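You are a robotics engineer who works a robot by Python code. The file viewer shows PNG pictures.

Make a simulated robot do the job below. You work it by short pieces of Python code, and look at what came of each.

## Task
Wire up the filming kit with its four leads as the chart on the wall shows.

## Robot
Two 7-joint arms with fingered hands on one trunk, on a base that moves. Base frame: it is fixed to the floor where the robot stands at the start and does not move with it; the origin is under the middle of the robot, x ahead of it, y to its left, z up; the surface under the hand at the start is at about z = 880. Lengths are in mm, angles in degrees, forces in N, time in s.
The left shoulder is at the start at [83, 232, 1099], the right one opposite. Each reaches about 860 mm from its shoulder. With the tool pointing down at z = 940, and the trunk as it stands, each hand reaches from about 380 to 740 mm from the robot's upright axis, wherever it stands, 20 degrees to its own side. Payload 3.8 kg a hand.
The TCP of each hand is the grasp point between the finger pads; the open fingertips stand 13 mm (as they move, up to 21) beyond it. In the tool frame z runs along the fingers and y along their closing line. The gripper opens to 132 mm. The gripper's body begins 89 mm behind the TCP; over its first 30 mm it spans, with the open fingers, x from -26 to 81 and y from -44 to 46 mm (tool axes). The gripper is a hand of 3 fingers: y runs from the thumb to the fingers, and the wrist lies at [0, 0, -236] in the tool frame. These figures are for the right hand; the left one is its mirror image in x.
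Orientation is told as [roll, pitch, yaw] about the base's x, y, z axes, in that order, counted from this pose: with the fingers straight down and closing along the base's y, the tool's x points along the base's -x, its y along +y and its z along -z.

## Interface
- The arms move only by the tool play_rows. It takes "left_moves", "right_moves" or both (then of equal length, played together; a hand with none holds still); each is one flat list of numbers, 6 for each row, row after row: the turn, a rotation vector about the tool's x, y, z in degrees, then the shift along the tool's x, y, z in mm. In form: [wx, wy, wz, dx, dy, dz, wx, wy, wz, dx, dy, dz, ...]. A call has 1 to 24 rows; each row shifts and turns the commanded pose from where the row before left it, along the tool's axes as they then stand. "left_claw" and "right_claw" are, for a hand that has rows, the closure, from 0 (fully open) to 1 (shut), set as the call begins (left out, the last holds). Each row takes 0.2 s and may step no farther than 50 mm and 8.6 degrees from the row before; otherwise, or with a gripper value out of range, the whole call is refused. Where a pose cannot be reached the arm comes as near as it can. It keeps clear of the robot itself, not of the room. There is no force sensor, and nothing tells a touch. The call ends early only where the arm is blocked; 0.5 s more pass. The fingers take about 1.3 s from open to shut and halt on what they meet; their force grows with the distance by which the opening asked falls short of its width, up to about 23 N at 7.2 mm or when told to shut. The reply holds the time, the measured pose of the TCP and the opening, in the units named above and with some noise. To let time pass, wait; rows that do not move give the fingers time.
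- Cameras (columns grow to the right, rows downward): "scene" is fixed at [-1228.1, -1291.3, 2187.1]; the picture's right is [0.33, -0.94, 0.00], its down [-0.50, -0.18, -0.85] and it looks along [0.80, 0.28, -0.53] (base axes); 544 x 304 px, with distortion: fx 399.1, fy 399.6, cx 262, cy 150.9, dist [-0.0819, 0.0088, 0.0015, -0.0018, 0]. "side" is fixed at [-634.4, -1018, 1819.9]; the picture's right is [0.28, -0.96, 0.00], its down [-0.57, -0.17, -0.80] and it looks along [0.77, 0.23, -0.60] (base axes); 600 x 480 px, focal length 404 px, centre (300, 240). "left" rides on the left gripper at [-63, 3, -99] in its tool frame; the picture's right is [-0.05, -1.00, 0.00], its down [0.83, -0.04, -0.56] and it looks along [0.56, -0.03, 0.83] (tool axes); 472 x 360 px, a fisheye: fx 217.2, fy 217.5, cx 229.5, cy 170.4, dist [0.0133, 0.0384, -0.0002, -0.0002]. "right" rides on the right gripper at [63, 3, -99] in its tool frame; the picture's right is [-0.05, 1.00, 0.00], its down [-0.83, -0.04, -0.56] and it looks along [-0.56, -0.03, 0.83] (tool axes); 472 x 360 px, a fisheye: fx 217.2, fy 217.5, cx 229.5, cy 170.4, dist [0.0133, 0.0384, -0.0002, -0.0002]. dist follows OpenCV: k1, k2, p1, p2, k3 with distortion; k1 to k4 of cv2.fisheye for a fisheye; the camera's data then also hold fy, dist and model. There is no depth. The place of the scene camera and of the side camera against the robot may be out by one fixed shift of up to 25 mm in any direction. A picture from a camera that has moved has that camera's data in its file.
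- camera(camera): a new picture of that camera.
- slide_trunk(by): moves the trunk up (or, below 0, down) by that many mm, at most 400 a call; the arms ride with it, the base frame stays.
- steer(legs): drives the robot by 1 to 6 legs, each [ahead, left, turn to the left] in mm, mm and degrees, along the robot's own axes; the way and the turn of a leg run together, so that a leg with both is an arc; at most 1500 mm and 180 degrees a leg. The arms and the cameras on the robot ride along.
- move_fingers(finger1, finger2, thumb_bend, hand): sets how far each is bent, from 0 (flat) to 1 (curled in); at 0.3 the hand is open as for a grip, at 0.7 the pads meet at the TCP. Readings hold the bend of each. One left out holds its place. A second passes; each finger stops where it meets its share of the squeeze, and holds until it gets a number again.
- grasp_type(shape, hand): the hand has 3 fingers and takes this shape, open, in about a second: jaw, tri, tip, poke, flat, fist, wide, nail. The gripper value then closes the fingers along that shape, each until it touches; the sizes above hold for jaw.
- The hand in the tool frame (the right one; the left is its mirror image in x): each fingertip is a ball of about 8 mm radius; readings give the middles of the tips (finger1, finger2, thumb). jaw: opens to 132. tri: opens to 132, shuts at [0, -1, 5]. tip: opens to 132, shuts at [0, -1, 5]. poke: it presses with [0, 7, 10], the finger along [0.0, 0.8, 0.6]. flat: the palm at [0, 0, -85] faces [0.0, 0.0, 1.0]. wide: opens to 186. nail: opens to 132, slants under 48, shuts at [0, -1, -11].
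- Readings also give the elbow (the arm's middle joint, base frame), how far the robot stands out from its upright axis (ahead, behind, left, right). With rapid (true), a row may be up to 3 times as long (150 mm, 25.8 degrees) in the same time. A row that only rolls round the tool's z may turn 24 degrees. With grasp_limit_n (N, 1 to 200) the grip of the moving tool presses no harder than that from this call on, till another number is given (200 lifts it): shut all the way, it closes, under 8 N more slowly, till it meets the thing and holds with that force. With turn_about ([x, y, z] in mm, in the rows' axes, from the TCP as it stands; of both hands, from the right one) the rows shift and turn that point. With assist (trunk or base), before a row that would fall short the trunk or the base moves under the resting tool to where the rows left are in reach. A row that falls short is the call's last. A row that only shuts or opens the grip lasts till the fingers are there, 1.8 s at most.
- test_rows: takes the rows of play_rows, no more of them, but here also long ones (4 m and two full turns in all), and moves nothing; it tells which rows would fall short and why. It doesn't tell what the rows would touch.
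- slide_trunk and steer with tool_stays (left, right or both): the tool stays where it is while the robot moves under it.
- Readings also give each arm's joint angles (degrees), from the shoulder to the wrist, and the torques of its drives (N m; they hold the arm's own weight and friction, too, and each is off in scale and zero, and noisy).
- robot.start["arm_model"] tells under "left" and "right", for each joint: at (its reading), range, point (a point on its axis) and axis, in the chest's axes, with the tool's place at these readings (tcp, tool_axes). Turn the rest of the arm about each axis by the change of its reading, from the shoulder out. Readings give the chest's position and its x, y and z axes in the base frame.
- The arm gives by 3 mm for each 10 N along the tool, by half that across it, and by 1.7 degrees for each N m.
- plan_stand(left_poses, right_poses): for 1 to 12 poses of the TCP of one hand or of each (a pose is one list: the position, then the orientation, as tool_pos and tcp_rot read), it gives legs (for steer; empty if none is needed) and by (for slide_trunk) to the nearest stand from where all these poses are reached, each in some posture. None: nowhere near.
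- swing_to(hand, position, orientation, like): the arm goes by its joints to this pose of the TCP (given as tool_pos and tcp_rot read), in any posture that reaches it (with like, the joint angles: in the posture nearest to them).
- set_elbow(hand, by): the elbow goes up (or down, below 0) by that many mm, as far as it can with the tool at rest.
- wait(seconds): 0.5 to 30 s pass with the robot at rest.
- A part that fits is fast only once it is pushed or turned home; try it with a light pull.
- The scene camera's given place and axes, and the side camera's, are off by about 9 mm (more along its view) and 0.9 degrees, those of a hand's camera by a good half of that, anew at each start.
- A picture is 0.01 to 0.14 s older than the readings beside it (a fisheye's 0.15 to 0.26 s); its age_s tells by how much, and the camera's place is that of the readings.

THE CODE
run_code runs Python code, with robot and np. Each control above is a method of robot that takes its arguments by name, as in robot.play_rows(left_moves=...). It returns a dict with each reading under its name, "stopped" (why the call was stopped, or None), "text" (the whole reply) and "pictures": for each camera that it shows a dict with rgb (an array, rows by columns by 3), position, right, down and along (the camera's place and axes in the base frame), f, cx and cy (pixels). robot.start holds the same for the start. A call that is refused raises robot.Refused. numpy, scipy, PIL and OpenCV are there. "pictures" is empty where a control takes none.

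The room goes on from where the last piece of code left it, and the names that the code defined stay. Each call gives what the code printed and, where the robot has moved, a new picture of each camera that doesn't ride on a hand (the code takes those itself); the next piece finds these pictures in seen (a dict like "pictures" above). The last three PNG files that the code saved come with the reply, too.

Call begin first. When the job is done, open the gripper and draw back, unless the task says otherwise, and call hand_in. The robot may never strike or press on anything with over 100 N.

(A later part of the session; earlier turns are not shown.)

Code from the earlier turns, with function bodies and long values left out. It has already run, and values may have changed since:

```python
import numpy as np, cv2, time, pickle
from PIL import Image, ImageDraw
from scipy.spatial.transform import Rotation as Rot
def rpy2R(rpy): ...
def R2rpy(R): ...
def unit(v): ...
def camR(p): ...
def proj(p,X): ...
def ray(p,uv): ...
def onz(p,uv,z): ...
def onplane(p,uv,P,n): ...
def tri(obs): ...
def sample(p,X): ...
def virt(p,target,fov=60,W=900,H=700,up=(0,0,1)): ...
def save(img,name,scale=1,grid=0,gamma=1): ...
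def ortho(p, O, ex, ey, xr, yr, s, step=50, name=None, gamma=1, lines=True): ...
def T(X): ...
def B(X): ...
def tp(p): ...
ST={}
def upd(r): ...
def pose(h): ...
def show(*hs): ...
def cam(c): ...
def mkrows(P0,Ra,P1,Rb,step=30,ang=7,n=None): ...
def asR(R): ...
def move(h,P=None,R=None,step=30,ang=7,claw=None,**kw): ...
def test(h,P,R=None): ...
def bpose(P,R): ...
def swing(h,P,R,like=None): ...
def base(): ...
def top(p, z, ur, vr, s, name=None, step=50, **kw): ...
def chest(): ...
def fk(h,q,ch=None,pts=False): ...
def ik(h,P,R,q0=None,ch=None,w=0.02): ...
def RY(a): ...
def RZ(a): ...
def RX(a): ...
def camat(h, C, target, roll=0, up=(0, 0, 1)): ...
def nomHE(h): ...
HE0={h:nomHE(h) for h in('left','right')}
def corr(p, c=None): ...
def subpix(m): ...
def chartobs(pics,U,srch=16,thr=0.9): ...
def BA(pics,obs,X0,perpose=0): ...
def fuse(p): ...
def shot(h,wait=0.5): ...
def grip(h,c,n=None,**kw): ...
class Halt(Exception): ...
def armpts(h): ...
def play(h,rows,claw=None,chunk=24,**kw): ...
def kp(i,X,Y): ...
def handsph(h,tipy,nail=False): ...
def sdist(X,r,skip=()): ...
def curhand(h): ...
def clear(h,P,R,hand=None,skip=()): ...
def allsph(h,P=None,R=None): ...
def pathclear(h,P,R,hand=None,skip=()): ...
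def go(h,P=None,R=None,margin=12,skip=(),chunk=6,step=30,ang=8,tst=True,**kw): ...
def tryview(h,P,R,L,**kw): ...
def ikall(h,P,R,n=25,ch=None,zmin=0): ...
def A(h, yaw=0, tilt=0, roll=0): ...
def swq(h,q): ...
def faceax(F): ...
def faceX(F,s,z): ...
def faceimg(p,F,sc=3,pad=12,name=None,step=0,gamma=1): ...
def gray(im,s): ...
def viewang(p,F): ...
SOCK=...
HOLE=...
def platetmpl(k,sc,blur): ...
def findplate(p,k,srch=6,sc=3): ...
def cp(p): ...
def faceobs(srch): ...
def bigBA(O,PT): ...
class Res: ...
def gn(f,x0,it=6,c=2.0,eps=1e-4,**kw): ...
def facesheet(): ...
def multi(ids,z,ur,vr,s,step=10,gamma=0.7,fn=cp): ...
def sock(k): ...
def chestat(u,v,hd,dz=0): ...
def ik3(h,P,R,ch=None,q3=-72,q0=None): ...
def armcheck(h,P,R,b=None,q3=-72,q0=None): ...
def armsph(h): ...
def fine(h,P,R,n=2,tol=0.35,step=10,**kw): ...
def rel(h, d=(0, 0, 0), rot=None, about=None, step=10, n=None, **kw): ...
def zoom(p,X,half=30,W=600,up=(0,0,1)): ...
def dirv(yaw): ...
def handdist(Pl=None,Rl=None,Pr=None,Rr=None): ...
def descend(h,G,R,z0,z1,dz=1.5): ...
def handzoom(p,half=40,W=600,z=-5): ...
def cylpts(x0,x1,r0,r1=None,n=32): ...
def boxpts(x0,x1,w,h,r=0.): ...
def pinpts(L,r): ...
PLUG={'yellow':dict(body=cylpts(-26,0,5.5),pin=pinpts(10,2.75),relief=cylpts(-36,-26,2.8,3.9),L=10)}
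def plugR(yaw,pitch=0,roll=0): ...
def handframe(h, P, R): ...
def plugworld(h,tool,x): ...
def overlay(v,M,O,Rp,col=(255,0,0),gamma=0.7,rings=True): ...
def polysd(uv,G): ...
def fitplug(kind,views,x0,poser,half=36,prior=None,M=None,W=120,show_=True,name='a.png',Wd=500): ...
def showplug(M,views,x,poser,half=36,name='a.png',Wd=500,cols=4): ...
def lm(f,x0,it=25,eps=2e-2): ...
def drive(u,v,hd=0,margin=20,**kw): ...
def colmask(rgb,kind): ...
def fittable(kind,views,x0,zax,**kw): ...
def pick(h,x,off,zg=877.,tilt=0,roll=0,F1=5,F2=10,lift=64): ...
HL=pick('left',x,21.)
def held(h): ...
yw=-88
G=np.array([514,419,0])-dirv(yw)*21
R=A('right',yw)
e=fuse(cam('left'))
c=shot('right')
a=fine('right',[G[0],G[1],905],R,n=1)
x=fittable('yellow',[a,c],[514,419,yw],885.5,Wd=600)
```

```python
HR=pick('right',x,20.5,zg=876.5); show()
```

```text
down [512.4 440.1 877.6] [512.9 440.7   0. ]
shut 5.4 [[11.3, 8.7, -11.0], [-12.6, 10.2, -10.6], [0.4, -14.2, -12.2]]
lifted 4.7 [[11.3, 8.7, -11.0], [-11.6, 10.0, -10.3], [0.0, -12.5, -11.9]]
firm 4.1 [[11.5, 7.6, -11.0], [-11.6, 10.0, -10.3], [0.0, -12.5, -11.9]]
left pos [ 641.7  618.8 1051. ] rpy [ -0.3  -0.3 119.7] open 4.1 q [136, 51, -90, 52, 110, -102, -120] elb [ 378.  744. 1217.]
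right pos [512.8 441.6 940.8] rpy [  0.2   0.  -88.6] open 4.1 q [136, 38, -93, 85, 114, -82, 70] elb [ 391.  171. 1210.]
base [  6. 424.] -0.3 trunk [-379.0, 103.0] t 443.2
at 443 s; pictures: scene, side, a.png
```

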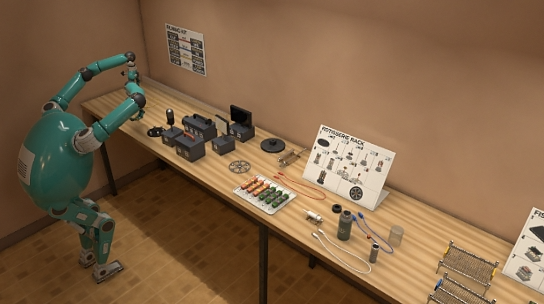

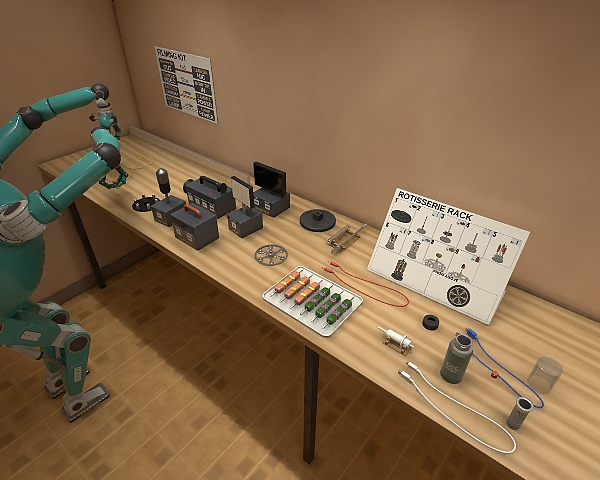

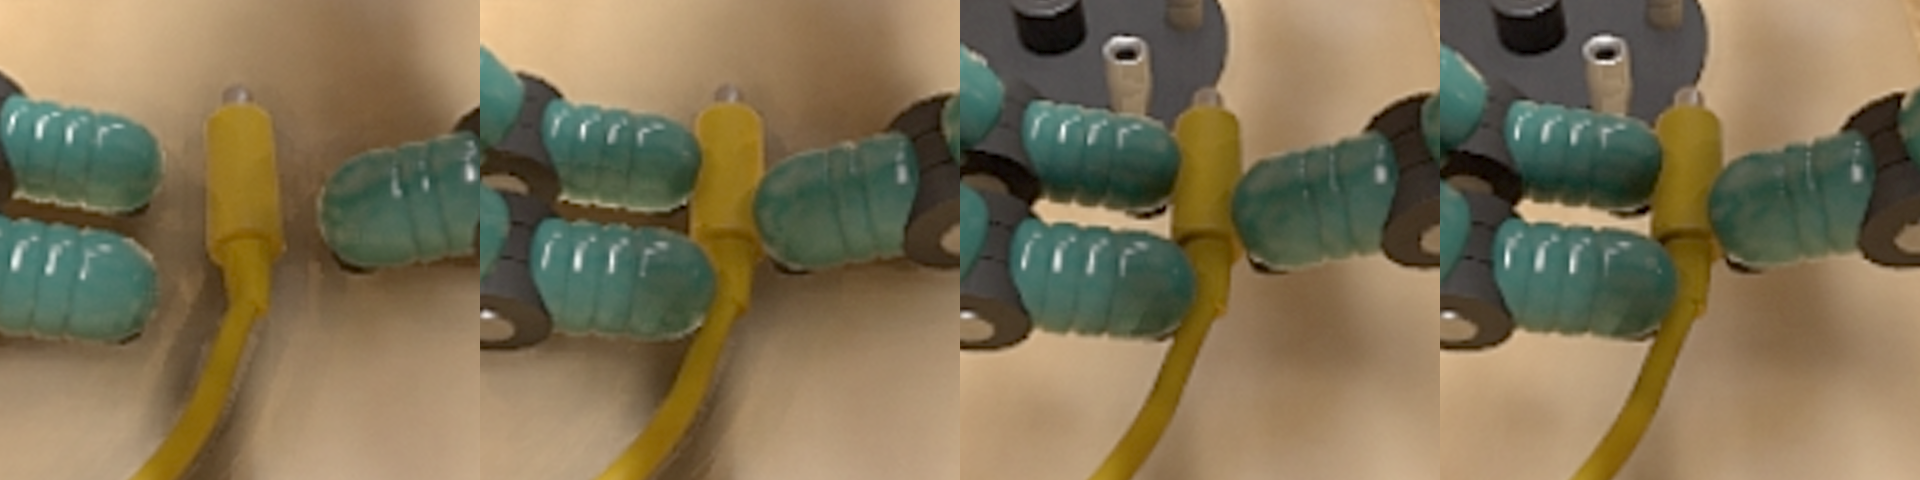

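```python
def go2(Pl,Rl,Pr,Rr,step=15,ang=5,margin=12,hm=20):
    a=pose('left'); b=pose('right'); Pl=np.asarray(Pl,float); Pr=np.asarray(Pr,float)
    for h,P,R in(('left',Pl,Rl),('right',Pr,Rr)):
        c=pathclear(h,P,R)
        if c[0]<margin: raise Halt('%s path too near %s'%(h,c))
        tx=test(h,P,R)
        if not tx.startswith('every'): raise Halt(tx[:300])
    itp=lambda a,P,R,f:(a[0]+(P-a[0])*f,a[1]@Rot.from_rotvec(f*Rot.from_matrix(a[1].T@R).as_rotvec()).as_matrix())
    d=min(handdist(*itp(a,Pl,Rl,f),*itp(b,Pr,Rr,f)) for f in np.linspace(0.1,1,10))
    if d<hm: raise Halt('hands too near %s'%d)
    n=max(len(mkrows(*a,Pl,Rl,step,ang)),len(mkrows(*b,Pr,Rr,step,ang)))
    L=mkrows(*a,Pl,Rl,n=n); Rw=mkrows(*b,Pr,Rr,n=n)
    for i in range(0,n,8):
        r=upd(robot.play_rows(left_moves=[float(x) for q in L[i:i+8] for x in q],right_moves=[float(x) for q in Rw[i:i+8] for x in q]))
        if r.get('stopped'): raise Halt(r['stopped'])
        for h in('left','right'):
            dd=sdist(*armsph(h))
            if dd[0]<25: raise Halt('arm near %s %s'%(h,dd))
    return d
print(go2([540,720,1170],A('left',-20,10),[520,440,1170],A('right',-20,10))); held('left'); held('right'); show()
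drive(-230,420,0); held('left'); held('right'); show()
```

```text
91.2
left pos [ 538.4  719.  1169.4] rpy [ -0.2   9.9 160. ] open 4.1 q [149, 79, -88, 78, 113, -107, -75] elb [ 273.  866. 1259.]
right pos [ 518.8  438.6 1169.4] rpy [  0.  -10.  -19.6] open 4.1 q [151, 34, -79, 62, 111, -108, -7] elb [ 346.  208. 1290.]
base [  6. 424.] -0.3 trunk [-379.0, 103.0] t 447.3
left pos [ 297.3  720.3 1169.3] rpy [ -0.1   9.7 160.4] open 4.1 q [149, 79, -88, 78, 113, -107, -75] elb [  30.  865. 1260.]
right pos [ 279.9  439.7 1168.4] rpy [  0.1 -10.2 -19.3] open 4.1 q [151, 34, -79, 62, 111, -108, -7] elb [ 109.  209. 1290.]
base [-235.  423.] -0.1 trunk [-379.0, 103.0] t 449.8
at 450 s; pictures: scene, side
```

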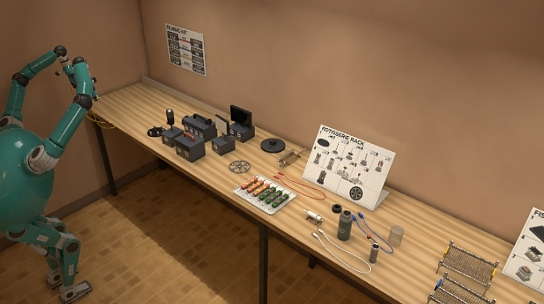

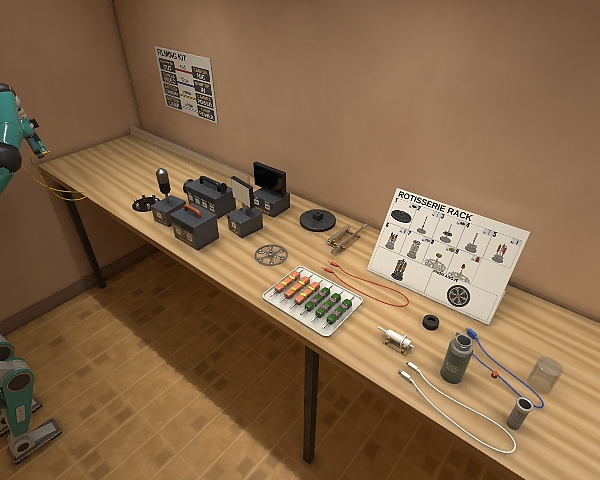

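```python
print(go2([270,690,1240],A('left',0,25),[260,250,1240],A('right',0,25))); held('left'); held('right')
upd(robot.wait(seconds=2))
s=robot.camera(camera='side')['pictures']['side']; save(s['rgb'][60:300,0:200],'a.png',4,gamma=0.8)
```

```text
157.9
at 458 s; pictures: scene, side, a.png
```

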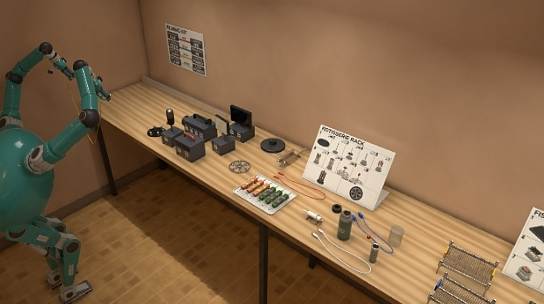

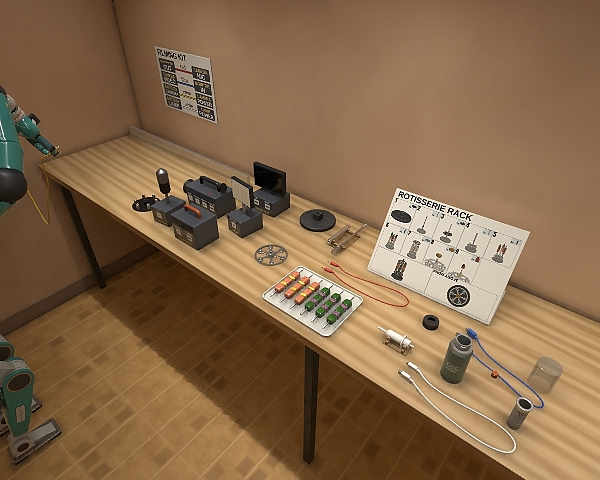

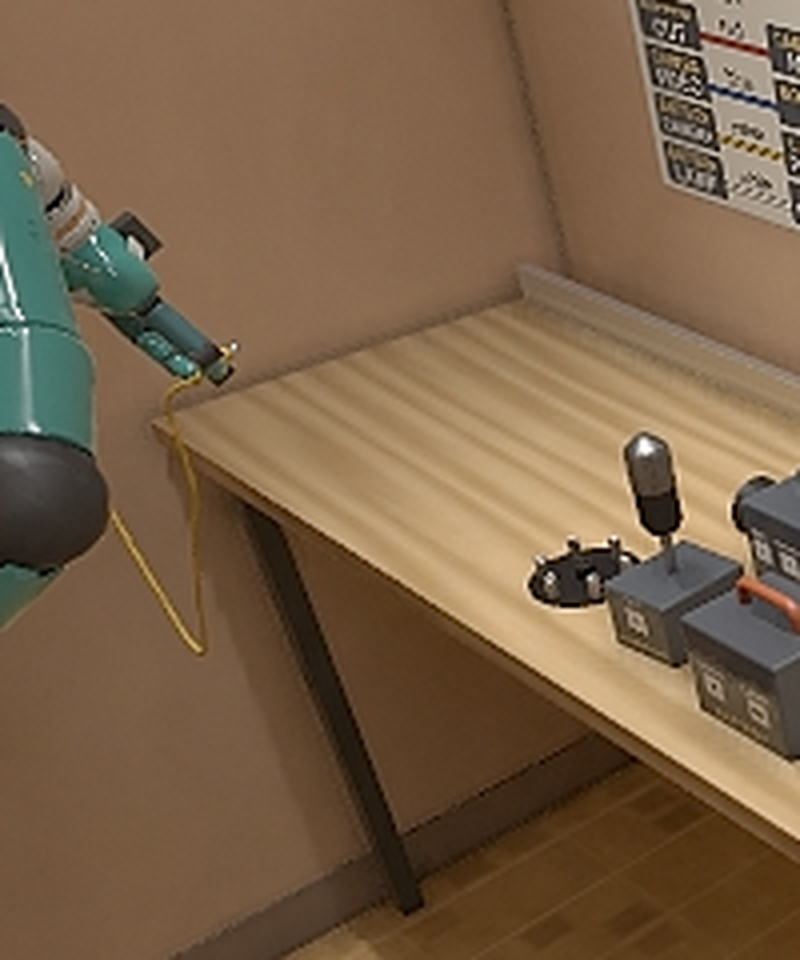

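```python
drive(-230,80,0); held('left'); held('right')
def other(h): return 'left' if h=='right' else 'right'
def measure(h,specs=((60,30,15,185),(65,80,20,190),(45,90,25,185)),z=1130,ahead=540):
    # h: hand whose plug is looked at; specs: (observer yaw, target yaw, target tilt, distance), inward positive
    o=other(h); s=1 if h=='right' else -1; b=base(); out=[]
    for oy,ty,tt,dist in specs:
        Pt=np.array([b[0]+ahead,b[1]-s*50,z]); Rt=A(h,s*ty,tt); Ro=A(o,-s*oy,32)
        C=Pt-dirv(-s*oy)*dist+[0,0,8]; Po=C-Ro@HE0[o][1]
        args=(Po,Ro,Pt,Rt) if h=='right' else (Pt,Rt,Po,Ro)
        d=go2(*args,step=20,ang=6,hm=12); upd(robot.wait(seconds=1.0))
        po=shot(o,0); ph=shot(h,0); out.append((po,ph)); print(d,ST[h+'_opening'],ST[o+'_opening'])
    return out
def park(z=1170,ahead=500,w=180):
    b=base(); return go2([b[0]+ahead,b[1]+w,z],A('left',-20,20),[b[0]+ahead,b[1]-w,z],A('right',20,20),step=20,ang=6,hm=12)
park(); MR=measure('right'); park(); ML=measure('left'); park()
def msheet(Ms,name='a.png',half=36,W=480):
    rows=[]
    for M in Ms:
        h=M[0][1]['hand']; ims=[]
        for po,ph in M:
            P,H=handframe(h,*ph['toolf']); ims.append(zoom(po,P+H@[10,0,6],half,W)['rgb'])
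        ims.append(handzoom(M[-1][1],half,W)['rgb']); rows.append(np.hstack(ims))
    save(np.vstack(rows),name,gamma=0.75)
msheet([MR,ML])
```

```text
31.7 4.1 4.0
35.6 4.1 4.0
50.5 4.1 4.0
31.7 3.9 4.1
30.7 3.9 4.1
50.8 3.9 4.1
at 494 s; pictures: scene, side, a.png
```

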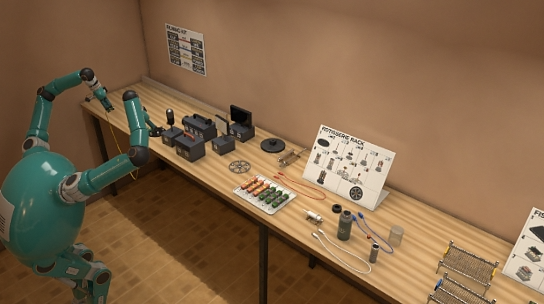

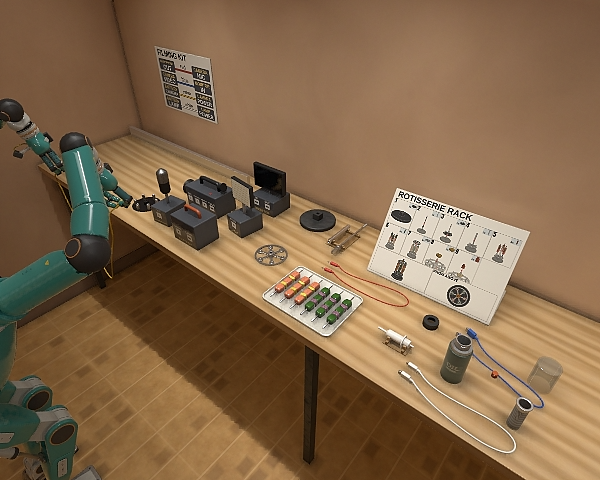

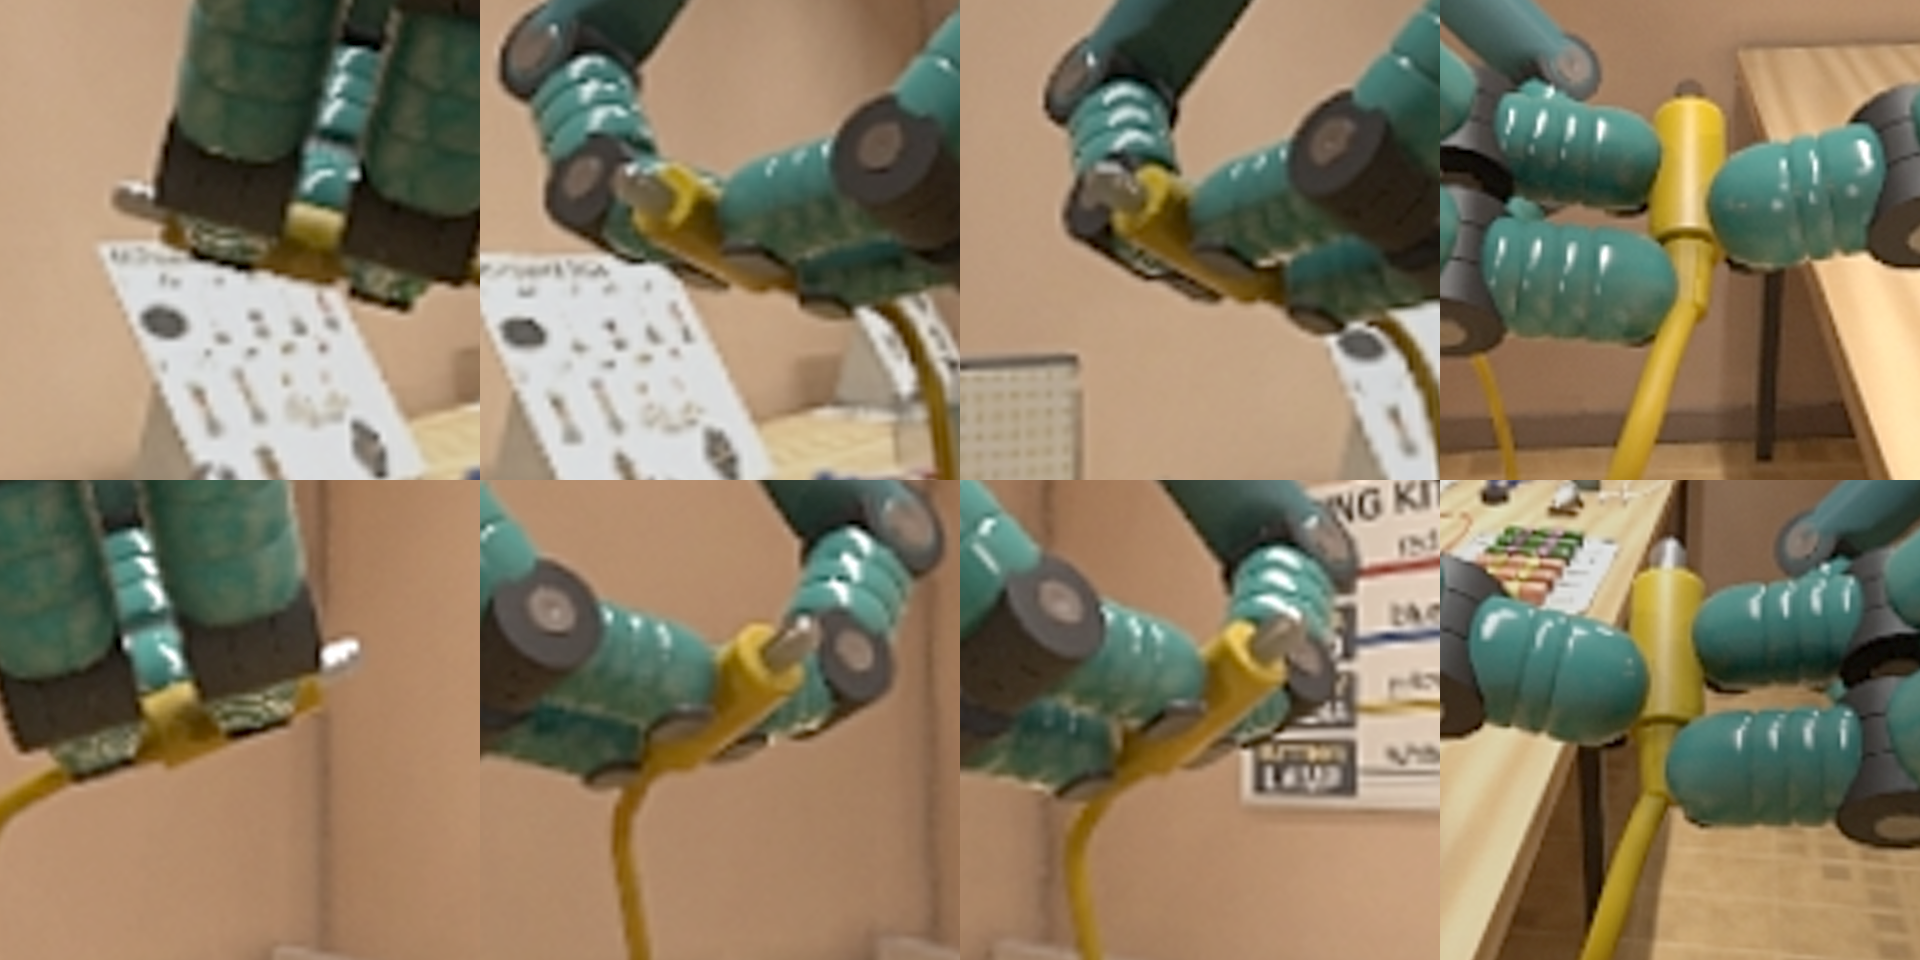

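```python
def fithand(kind,Ms,x0,name='a.png',own=None,Wd=480,fix=False,half=30):
    h=Ms[0][1]['hand']; own=own or Ms[-1][1]
    views=[m[0] for m in Ms]+[own]; tools=[m[1]['toolf'] for m in Ms]+[own['toolf']]; n=len(Ms)
    def poser(i,x):
        O,Rp=plugworld(h,tools[i],x)
        if i<n: O=O+views[i]['right']*x[6+2*i]+views[i]['down']*x[7+2*i]
        return O,Rp
    x0=np.r_[x0,np.zeros(2*n)][:6+2*n]
    if fix: showplug(PLUG[kind],views,x0,poser,half,name,Wd); return x0
    x=fitplug(kind,views,x0,poser,prior=[3,3,3,10,10,0.05 if kind in('yellow','red') else 3]+[0.3]*(2*n),show_=False)
    showplug(PLUG[kind],views,x,poser,half,name,Wd)
    tip=x[:3]+plugR(*x[3:6])@[PLUG[kind]['L'],0,0]
    print(h,x[:6].round(2),'view offs',x[6:].round(2),'tip',tip.round(2)); return x
XR=fithand('yellow',MR,[20.5,-1,7,0,0,0],'a.png'); XL=fithand('yellow',ML,[21,1,10,0,8,0],'b.png')
```

```text
right [21.69 -2.56  7.27 -4.56 -2.08  0.  ] view offs [-0.24  0.21  0.02  0.05  0.4  -0.44] tip [31.66 -3.36  6.9 ]
left [21.21  3.93 11.29  4.81  8.71  0.  ] view offs [-0.43 -0.3   0.22  0.12  0.25  0.06] tip [31.06  4.76 12.8 ]
at 494 s; pictures: a.png, b.png
```

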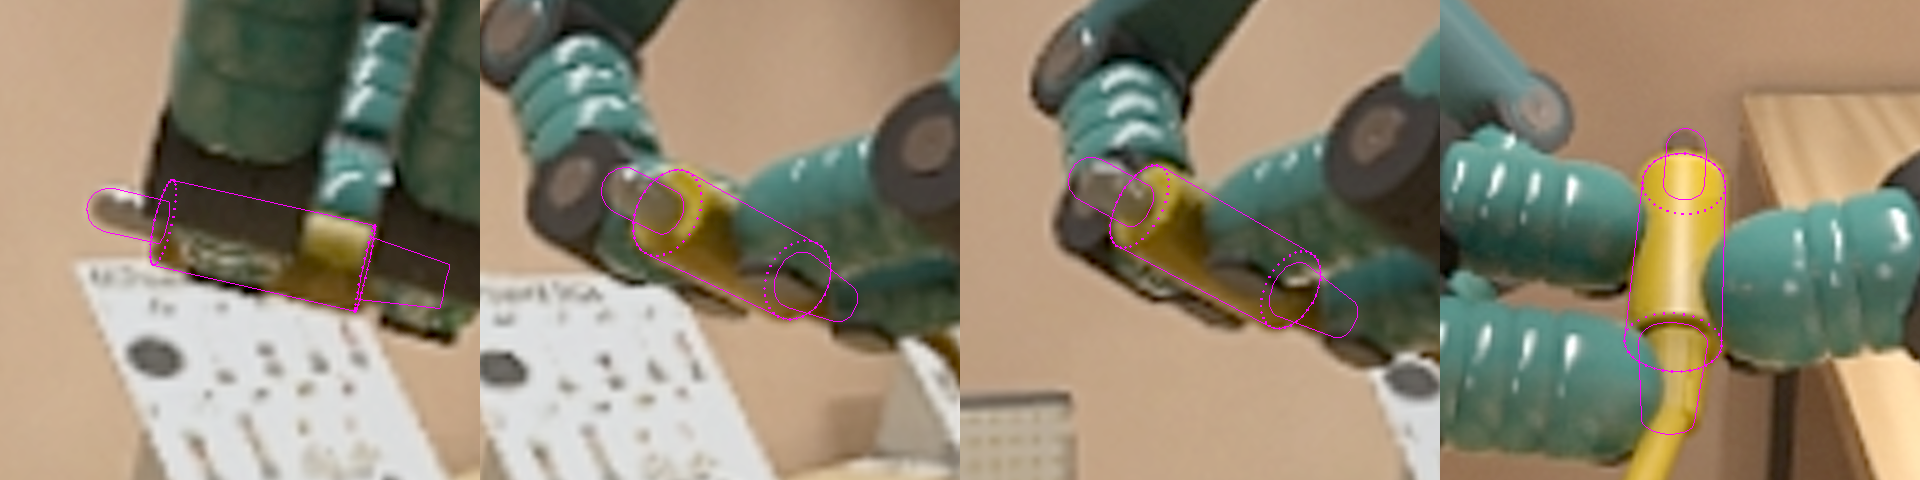

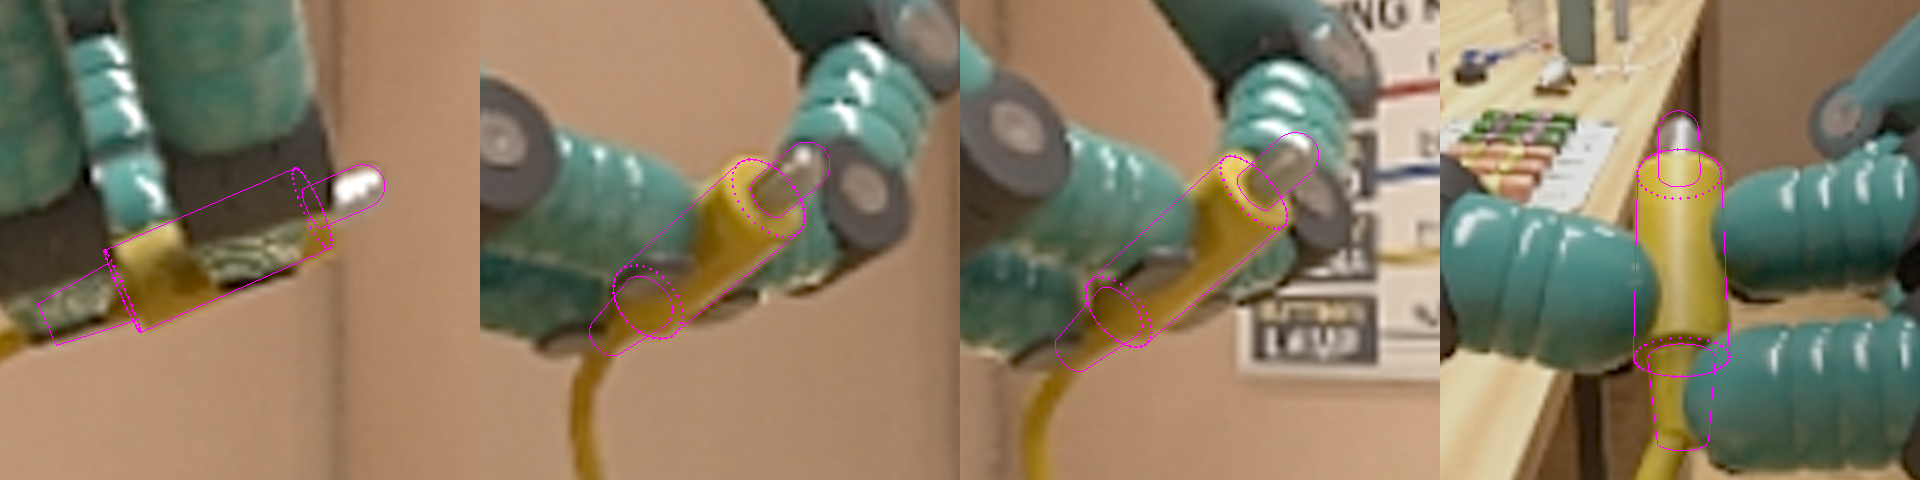

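```python
XR[3]=-3.6; XL[3]=3.8
XR[1]=-3.36+0.63; XL[1]=4.76-0.66
def inspose(h,x,kind,k,gap,roll=0,dpitch=0,dyaw=0,off=(0,0),S=None):
    # tool pose that puts the pin's tip 'gap' mm before the socket; roll: about the plug axis, top to the left
    S0,yaw=sock(k) if S is None else S
    Rp=plugR(yaw+dyaw,dpitch,-roll); H=Rp@plugR(*x[3:6]).T
    tip=S0+RZ(yaw)@[-gap,off[0],off[1]]; th=x[:3]+plugR(*x[3:6])@[PLUG[kind]['L'],0,0]
    return tip-H@th,H@A(h)
def handsph(h,tipy,nail=False):
    s=1 if h=='right' else -1; S=[]
    t=np.clip((tipy-16)/58,0,1)
    if nail and tipy<45: k1=np.array([55+0.45*(tipy-16),-45]); k2=np.array([tipy+21,-16]); tp_=np.array([tipy,-11.5])
    else: k1=np.array([48+16*t,-41-6*t]); k2=np.array([tipy+15-14*t,-12-4*t]); tp_=np.array([tipy,4.5])
    poly=[np.array([28,-88.]),k1,k2,tp_]
    for x,sy in[(12,1),(-12,1),(0,-1)]:
        for a,b,r0,r1 in zip(poly[:-1],poly[1:],[10.5,10,9],[10.5,9,8]):
            for f in np.linspace(0,1,8): q=a+(b-a)*f; S.append([x,sy*q[0],q[1],r0+(r1-r0)*f])
    for y in(-18,0,18):
        for z in(-112,-128): S.append([0,y,z,28])
    for z in range(-150,-215,-15): S.append([0,0,z,32])
    S.append([0,0,-236,45])
    for y in(-4,10):
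        for x,z in[(63,-101),(70,-110),(45,-110)]: S.append([s*x,y,z,12])
    S.append([-s*30,0,-112,14])
    return np.array(S)
for roll in(0,-10,-15,-20,-25):
    for gap in(8,2,-10):
        P,R=inspose('right',XR,'yellow','cam_pow',gap,roll,1.5); print(roll,gap,P.round(1),clear('right',P,R,skip=('cam',)),clear('right',P,R))
P,R=inspose('right',XR,'yellow','cam_pow',2,-18,1.5)
for b in[(40,100,0),(60,150,0),(0,100,0)]: print(armcheck('right',P,R,b),armcheck('right',[625,50,1150],A('right',0,10),b))
```

```text
0 8 [639.   50.8 916.1] (-8.5, 'mic', [12, 49, -41]) (-8.5, 'mic', [12, 49, -41])
0 2 [645.   50.9 916.1] (-2.5, 'mic', [12, 49, -41]) (-2.5, 'mic', [12, 49, -41])
0 -10 [657.   51.  916.1] (9.1, 'mic', [12, 52, -45]) (2.6, 'cam', [-12, 10, -12])
-10 8 [638.9  52.2 916.5] (-4.2, 'mic', [12, 46, -37]) (-4.2, 'mic', [12, 46, -37])
-10 2 [644.9  52.2 916.5] (-0.7, 'mic', [12, 46, -37]) (-0.7, 'mic', [12, 46, -37])
-10 -10 [656.9  52.3 916.5] (10.3, 'mic', [12, 46, -37]) (2.6, 'cam', [-12, 10, -12])
-15 8 [638.9  52.8 916.7] (0.0, 'mic', [12, 43, -33]) (0.0, 'mic', [12, 43, -33])
-15 2 [644.9  52.9 916.7] (2.6, 'mic', [12, 43, -33]) (2.6, 'mic', [12, 43, -33])
-15 -10 [656.9  53.  916.7] (9.8, 'bat', [63, -4, -101]) (2.7, 'cam', [-12, 10, -12])
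-20 8 [638.9  53.5 917.1] (3.9, 'mic', [12, 43, -33]) (3.9, 'mic', [12, 43, -33])
-20 2 [644.9  53.5 917.1] (4.5, 'bat', [63, -4, -101]) (4.5, 'bat', [63, -4, -101])
-20 -10 [656.9  53.6 917.1] (4.5, 'bat', [63, -4, -101]) (2.7, 'cam', [-12, 10, -12])
-25 8 [638.9  54.1 917.5] (0.7, 'bat', [63, -4, -101]) (0.7, 'bat', [63, -4, -101])
-25 2 [644.9  54.1 917.5] (0.7, 'bat', [63, -4, -101]) (0.7, 'bat', [63, -4, -101])
-25 -10 [656.9  54.2 917.5] (0.7, 'bat', [63, -4, -101]) (0.7, 'bat', [63, -4, -101])
([114, 50, -72, 77, 103, -78, -41], np.float64(0.0), [430.0, -240.0, 1116.0], 58, 'bath') ([142, 40, -72, 57, 100, -108, -39], np.float64(0.0), [406.0, -151.0, 1252.0], 213, 'michead')
([112, 59, -72, 86, 104, -77, -42], np.float64(0.0), [429.0, -239.0, 1121.0], 59, 'bath') ([141, 50, -72, 70, 103, -108, -36], np.float64(0.0), [416.0, -160.0, 1252.0], 211, 'bath')
([115, 44, -72, 63, 103, -80, -50], np.float64(0.0), [400.0, -208.0, 1114.0], 56, 'bath') ([143, 31, -72, 38, 95, -108, -51], np.float64(0.0), [368.0, -106.0, 1246.0], 206, 'michead')
at 494 s; pictures: none, as the robot has not moved
```

```python
drive(-230,50,0); b=base()
print(go2([b[0]+350,b[1]+110,1150],A('left',0,30),[b[0]+530,b[1]-10,1190],A('right',0,12))); show()
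drive(20,50,0); held('left'); held('right'); show()
e=shot('right'); f=fuse(cam('left')); save(np.hstack([e['rgb'][::-1,::-1],f['rgb'][::-1,::-1]]),'a.png',2,gamma=0.8)
```

```text
122.0
left pos [ 118.1  155.8 1151. ] rpy [   0.    30.  -179.9] open 3.6 q [158, 70, -70, 129, 116, -98, 6] elb [  31.  450. 1308.]
right pos [ 294.7   36.3 1189.4] rpy [  0.2 -11.9  -0.2] open 4.1 q [150, 40, -74, 65, 108, -108, -28] elb [ 113. -198. 1289.]
base [-233.   48.] -0.1 trunk [-378.0, 104.0] t 500.0
left pos [ 370.3  156.  1150.4] rpy [  0.   29.9 180. ] open 3.6 q [158, 70, -70, 129, 116, -99, 6] elb [ 286.  451. 1308.]
right pos [ 547.5   36.6 1190.8] rpy [  0.2 -12.   -0.2] open 4.1 q [150, 40, -74, 65, 108, -108, -28] elb [ 367. -196. 1287.]
base [20. 53.] -0.1 trunk [-379.0, 103.0] t 502.5
at 503 s; pictures: scene, side, a.png
```

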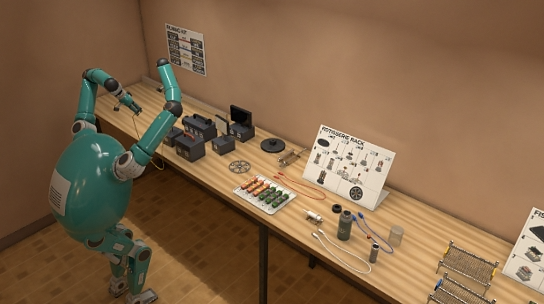

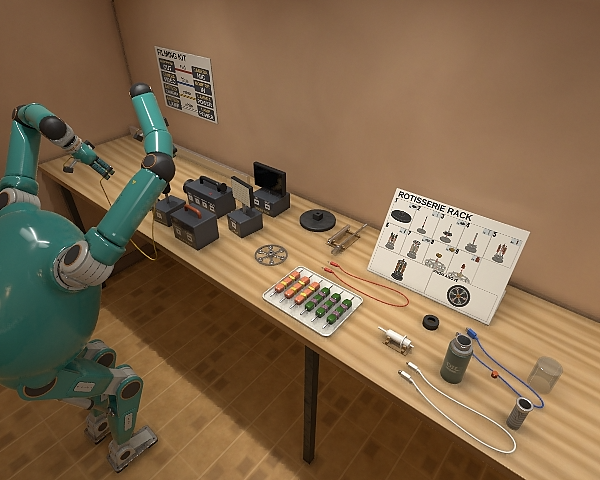

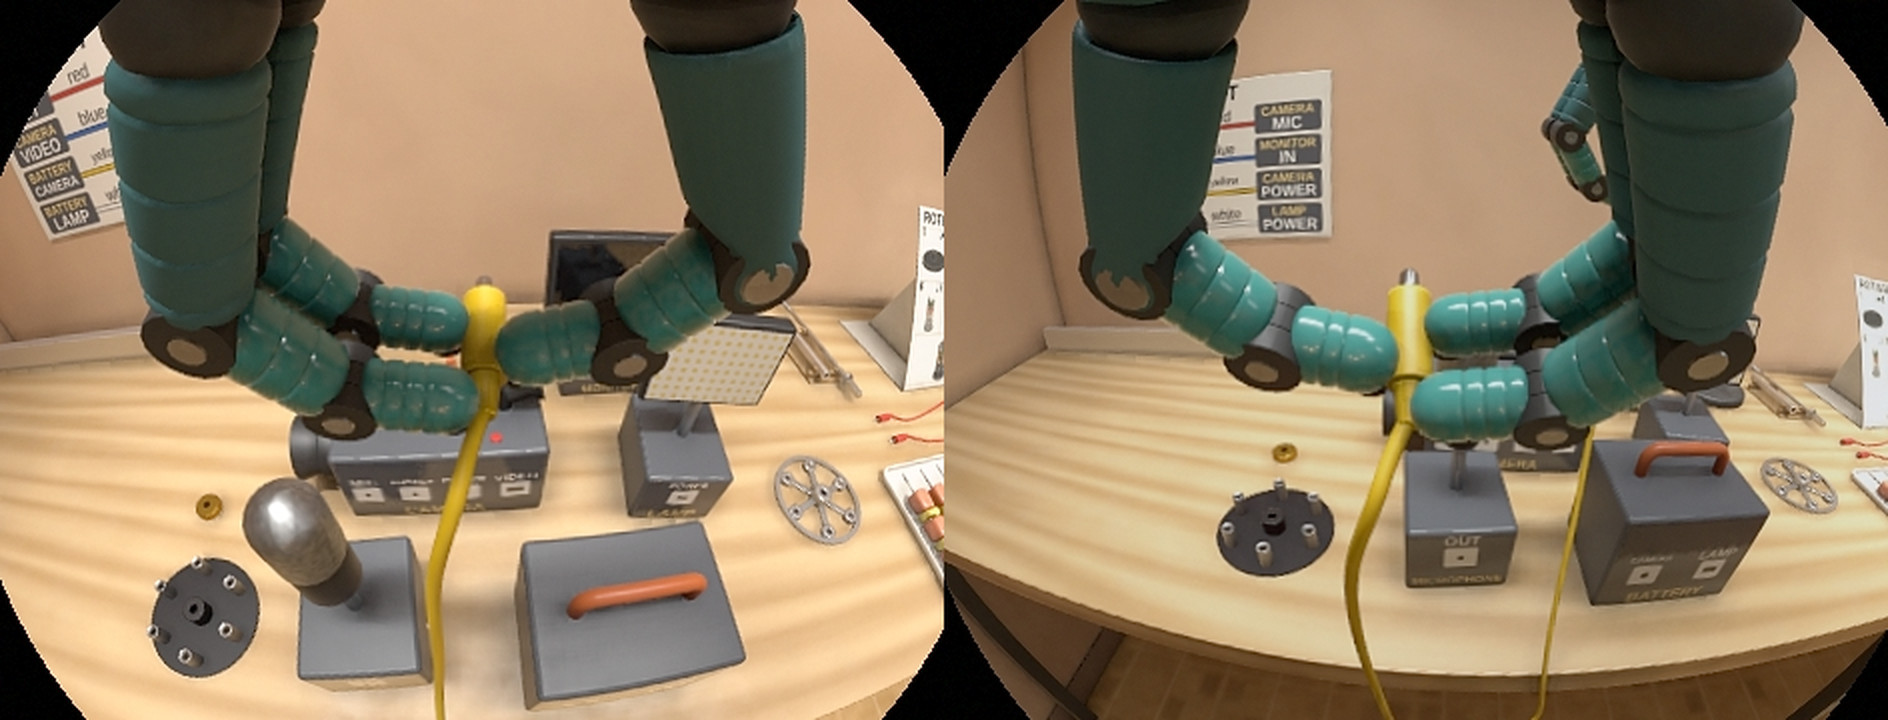

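```python
P,R=inspose('right',XR,'yellow','cam_pow',5,-18,1.5)
print(go('right',P+[-4,-10,200],R,step=15,ang=5)); print(go('right',P+[-2,0,45],R,step=15,margin=3)); held('right')
a=fine('right',P+[0,0,25],R,n=1); show('right'); print(sdist(*armsph('right')))
def plugpose(h,p,x): return plugworld(h,p['toolf'],x)
def insview(p,h,x,kind,k,half=32,W=640,S=None):
    S0,yaw=sock(k) if S is None else S; O,Rp=plugpose(h,p,x); v=zoom(p,S0+RZ(yaw)@[-8,0,0],half,W)
    im=Image.fromarray(overlay(v,PLUG[kind],O,Rp,(255,0,255),rings=False)); d=ImageDraw.Draw(im); ex=RZ(yaw)@[0,-1,0]; ez=np.array([0,0,1.])
    q=proj(v,np.array([S0+a*14*ex+b*12.5*ez for a,b in[(-1,-1),(1,-1),(1,1),(-1,1),(-1,-1)]])); d.line([tuple(t) for t in q],fill=(0,255,255))
    w,hh=HOLE[k]; t=np.linspace(0,2*np.pi,33)
    pts=[S0+w/2*(np.cos(a)*ex+np.sin(a)*ez) for a in t] if hh==0 else [S0+a*w/2*ex+b*hh/2*ez for a,b in[(-1,-1),(1,-1),(1,1),(-1,1),(-1,-1)]]
    d.line([tuple(t) for t in proj(v,np.array(pts))],fill=(0,255,255)); return np.array(im)
save(np.hstack([insview(a,'right',XR,'yellow','cam_pow',45,720),(255*(cv2.resize(a['rgb'][::-1,::-1],None,fx=2,fy=2,interpolation=cv2.INTER_CUBIC)/255.)**.7).astype(np.uint8)]),'a.png')
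for k in('cam_ph','cam_pow','cam_vid'): print(k,findplate(a,k,4),SOCK[k])
```

```text
(60.8, 'michead', [12, 31, -16])
(19.7, 'cam', [-12, 10, -12])
right pos [642.5  53.1 942.1] rpy [17.8 -4.6  3.4] open 4.1 q [118, 41, -73, 67, 104, -80, -42] elb [ 426. -240. 1132.]
base [20. 53.] -0.1 trunk [-379.0, 103.0] t 511.1
(np.float64(77.20357337065207), 'bath', np.int64(21))
cam_ph None ('cam', np.float64(-25.757422609742605))
cam_pow (np.float64(18.83369549623578), np.float64(927.6656464845249), 0.31541046500205994) ('cam', np.float64(20.20112701765149))
cam_vid None ('cam', np.float64(66.2242479528798))
at 511 s; pictures: scene, side, a.png
```

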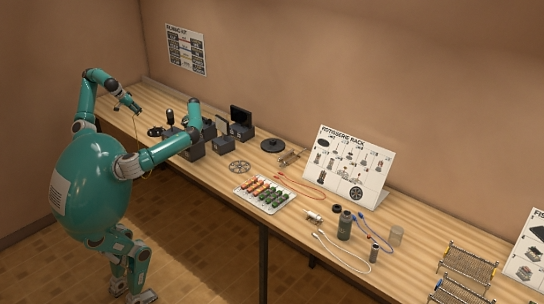

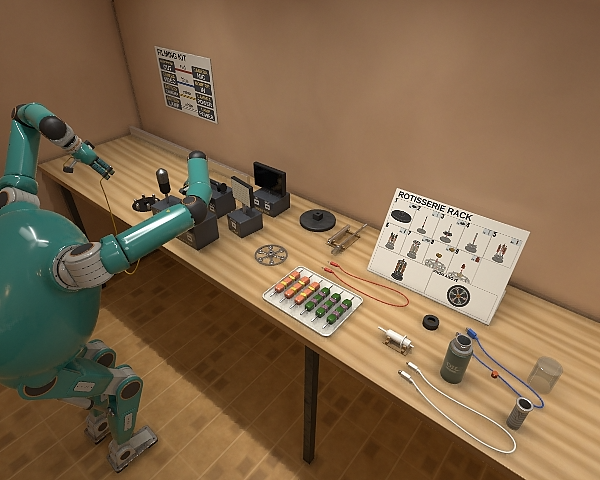

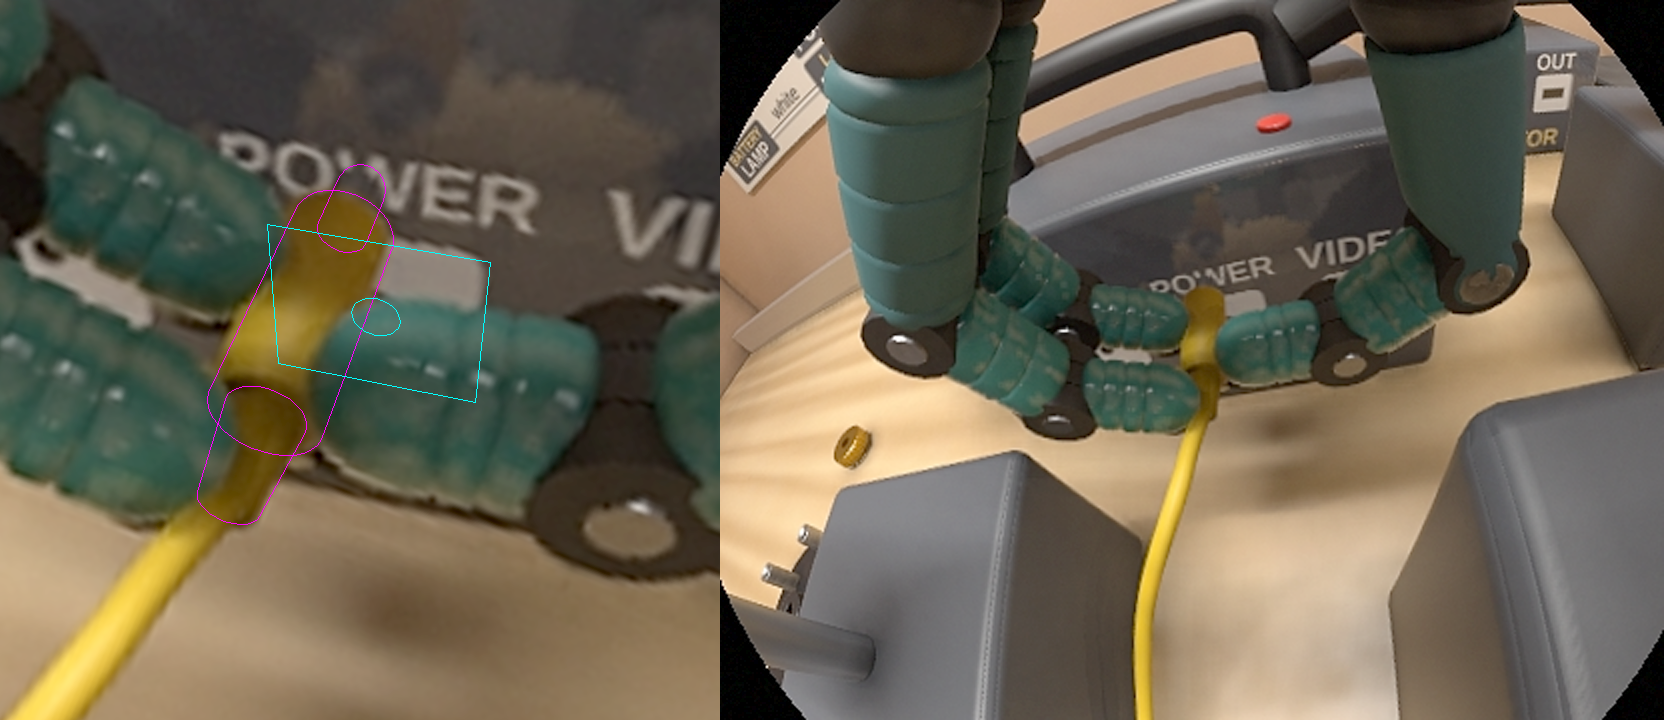

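```python
P,R=inspose('right',XR,'yellow','cam_pow',4,-17,1.5)
fine('right',P+[0,0,8],R,n=1,step=6); a=fine('right',P,R,n=2,step=4); print((a['toolf'][0]-P).round(2),ST['right_opening'],ST['left_opening'])
def rawzoom(p,k,half=22,W=720,S=None,g=0.6):
    S0,yaw=sock(k) if S is None else S; v=zoom(p,S0+RZ(yaw)@[-4,0,0],half,W); return (255*(v['rgb']/255.)**g).astype(np.uint8)
save(np.hstack([insview(a,'right',XR,'yellow','cam_pow',28,720),rawzoom(a,'cam_pow')]),'a.png')
```

```text
[0.59 0.23 0.9 ] 4.1 3.6
at 516 s; pictures: scene, side, a.png
```

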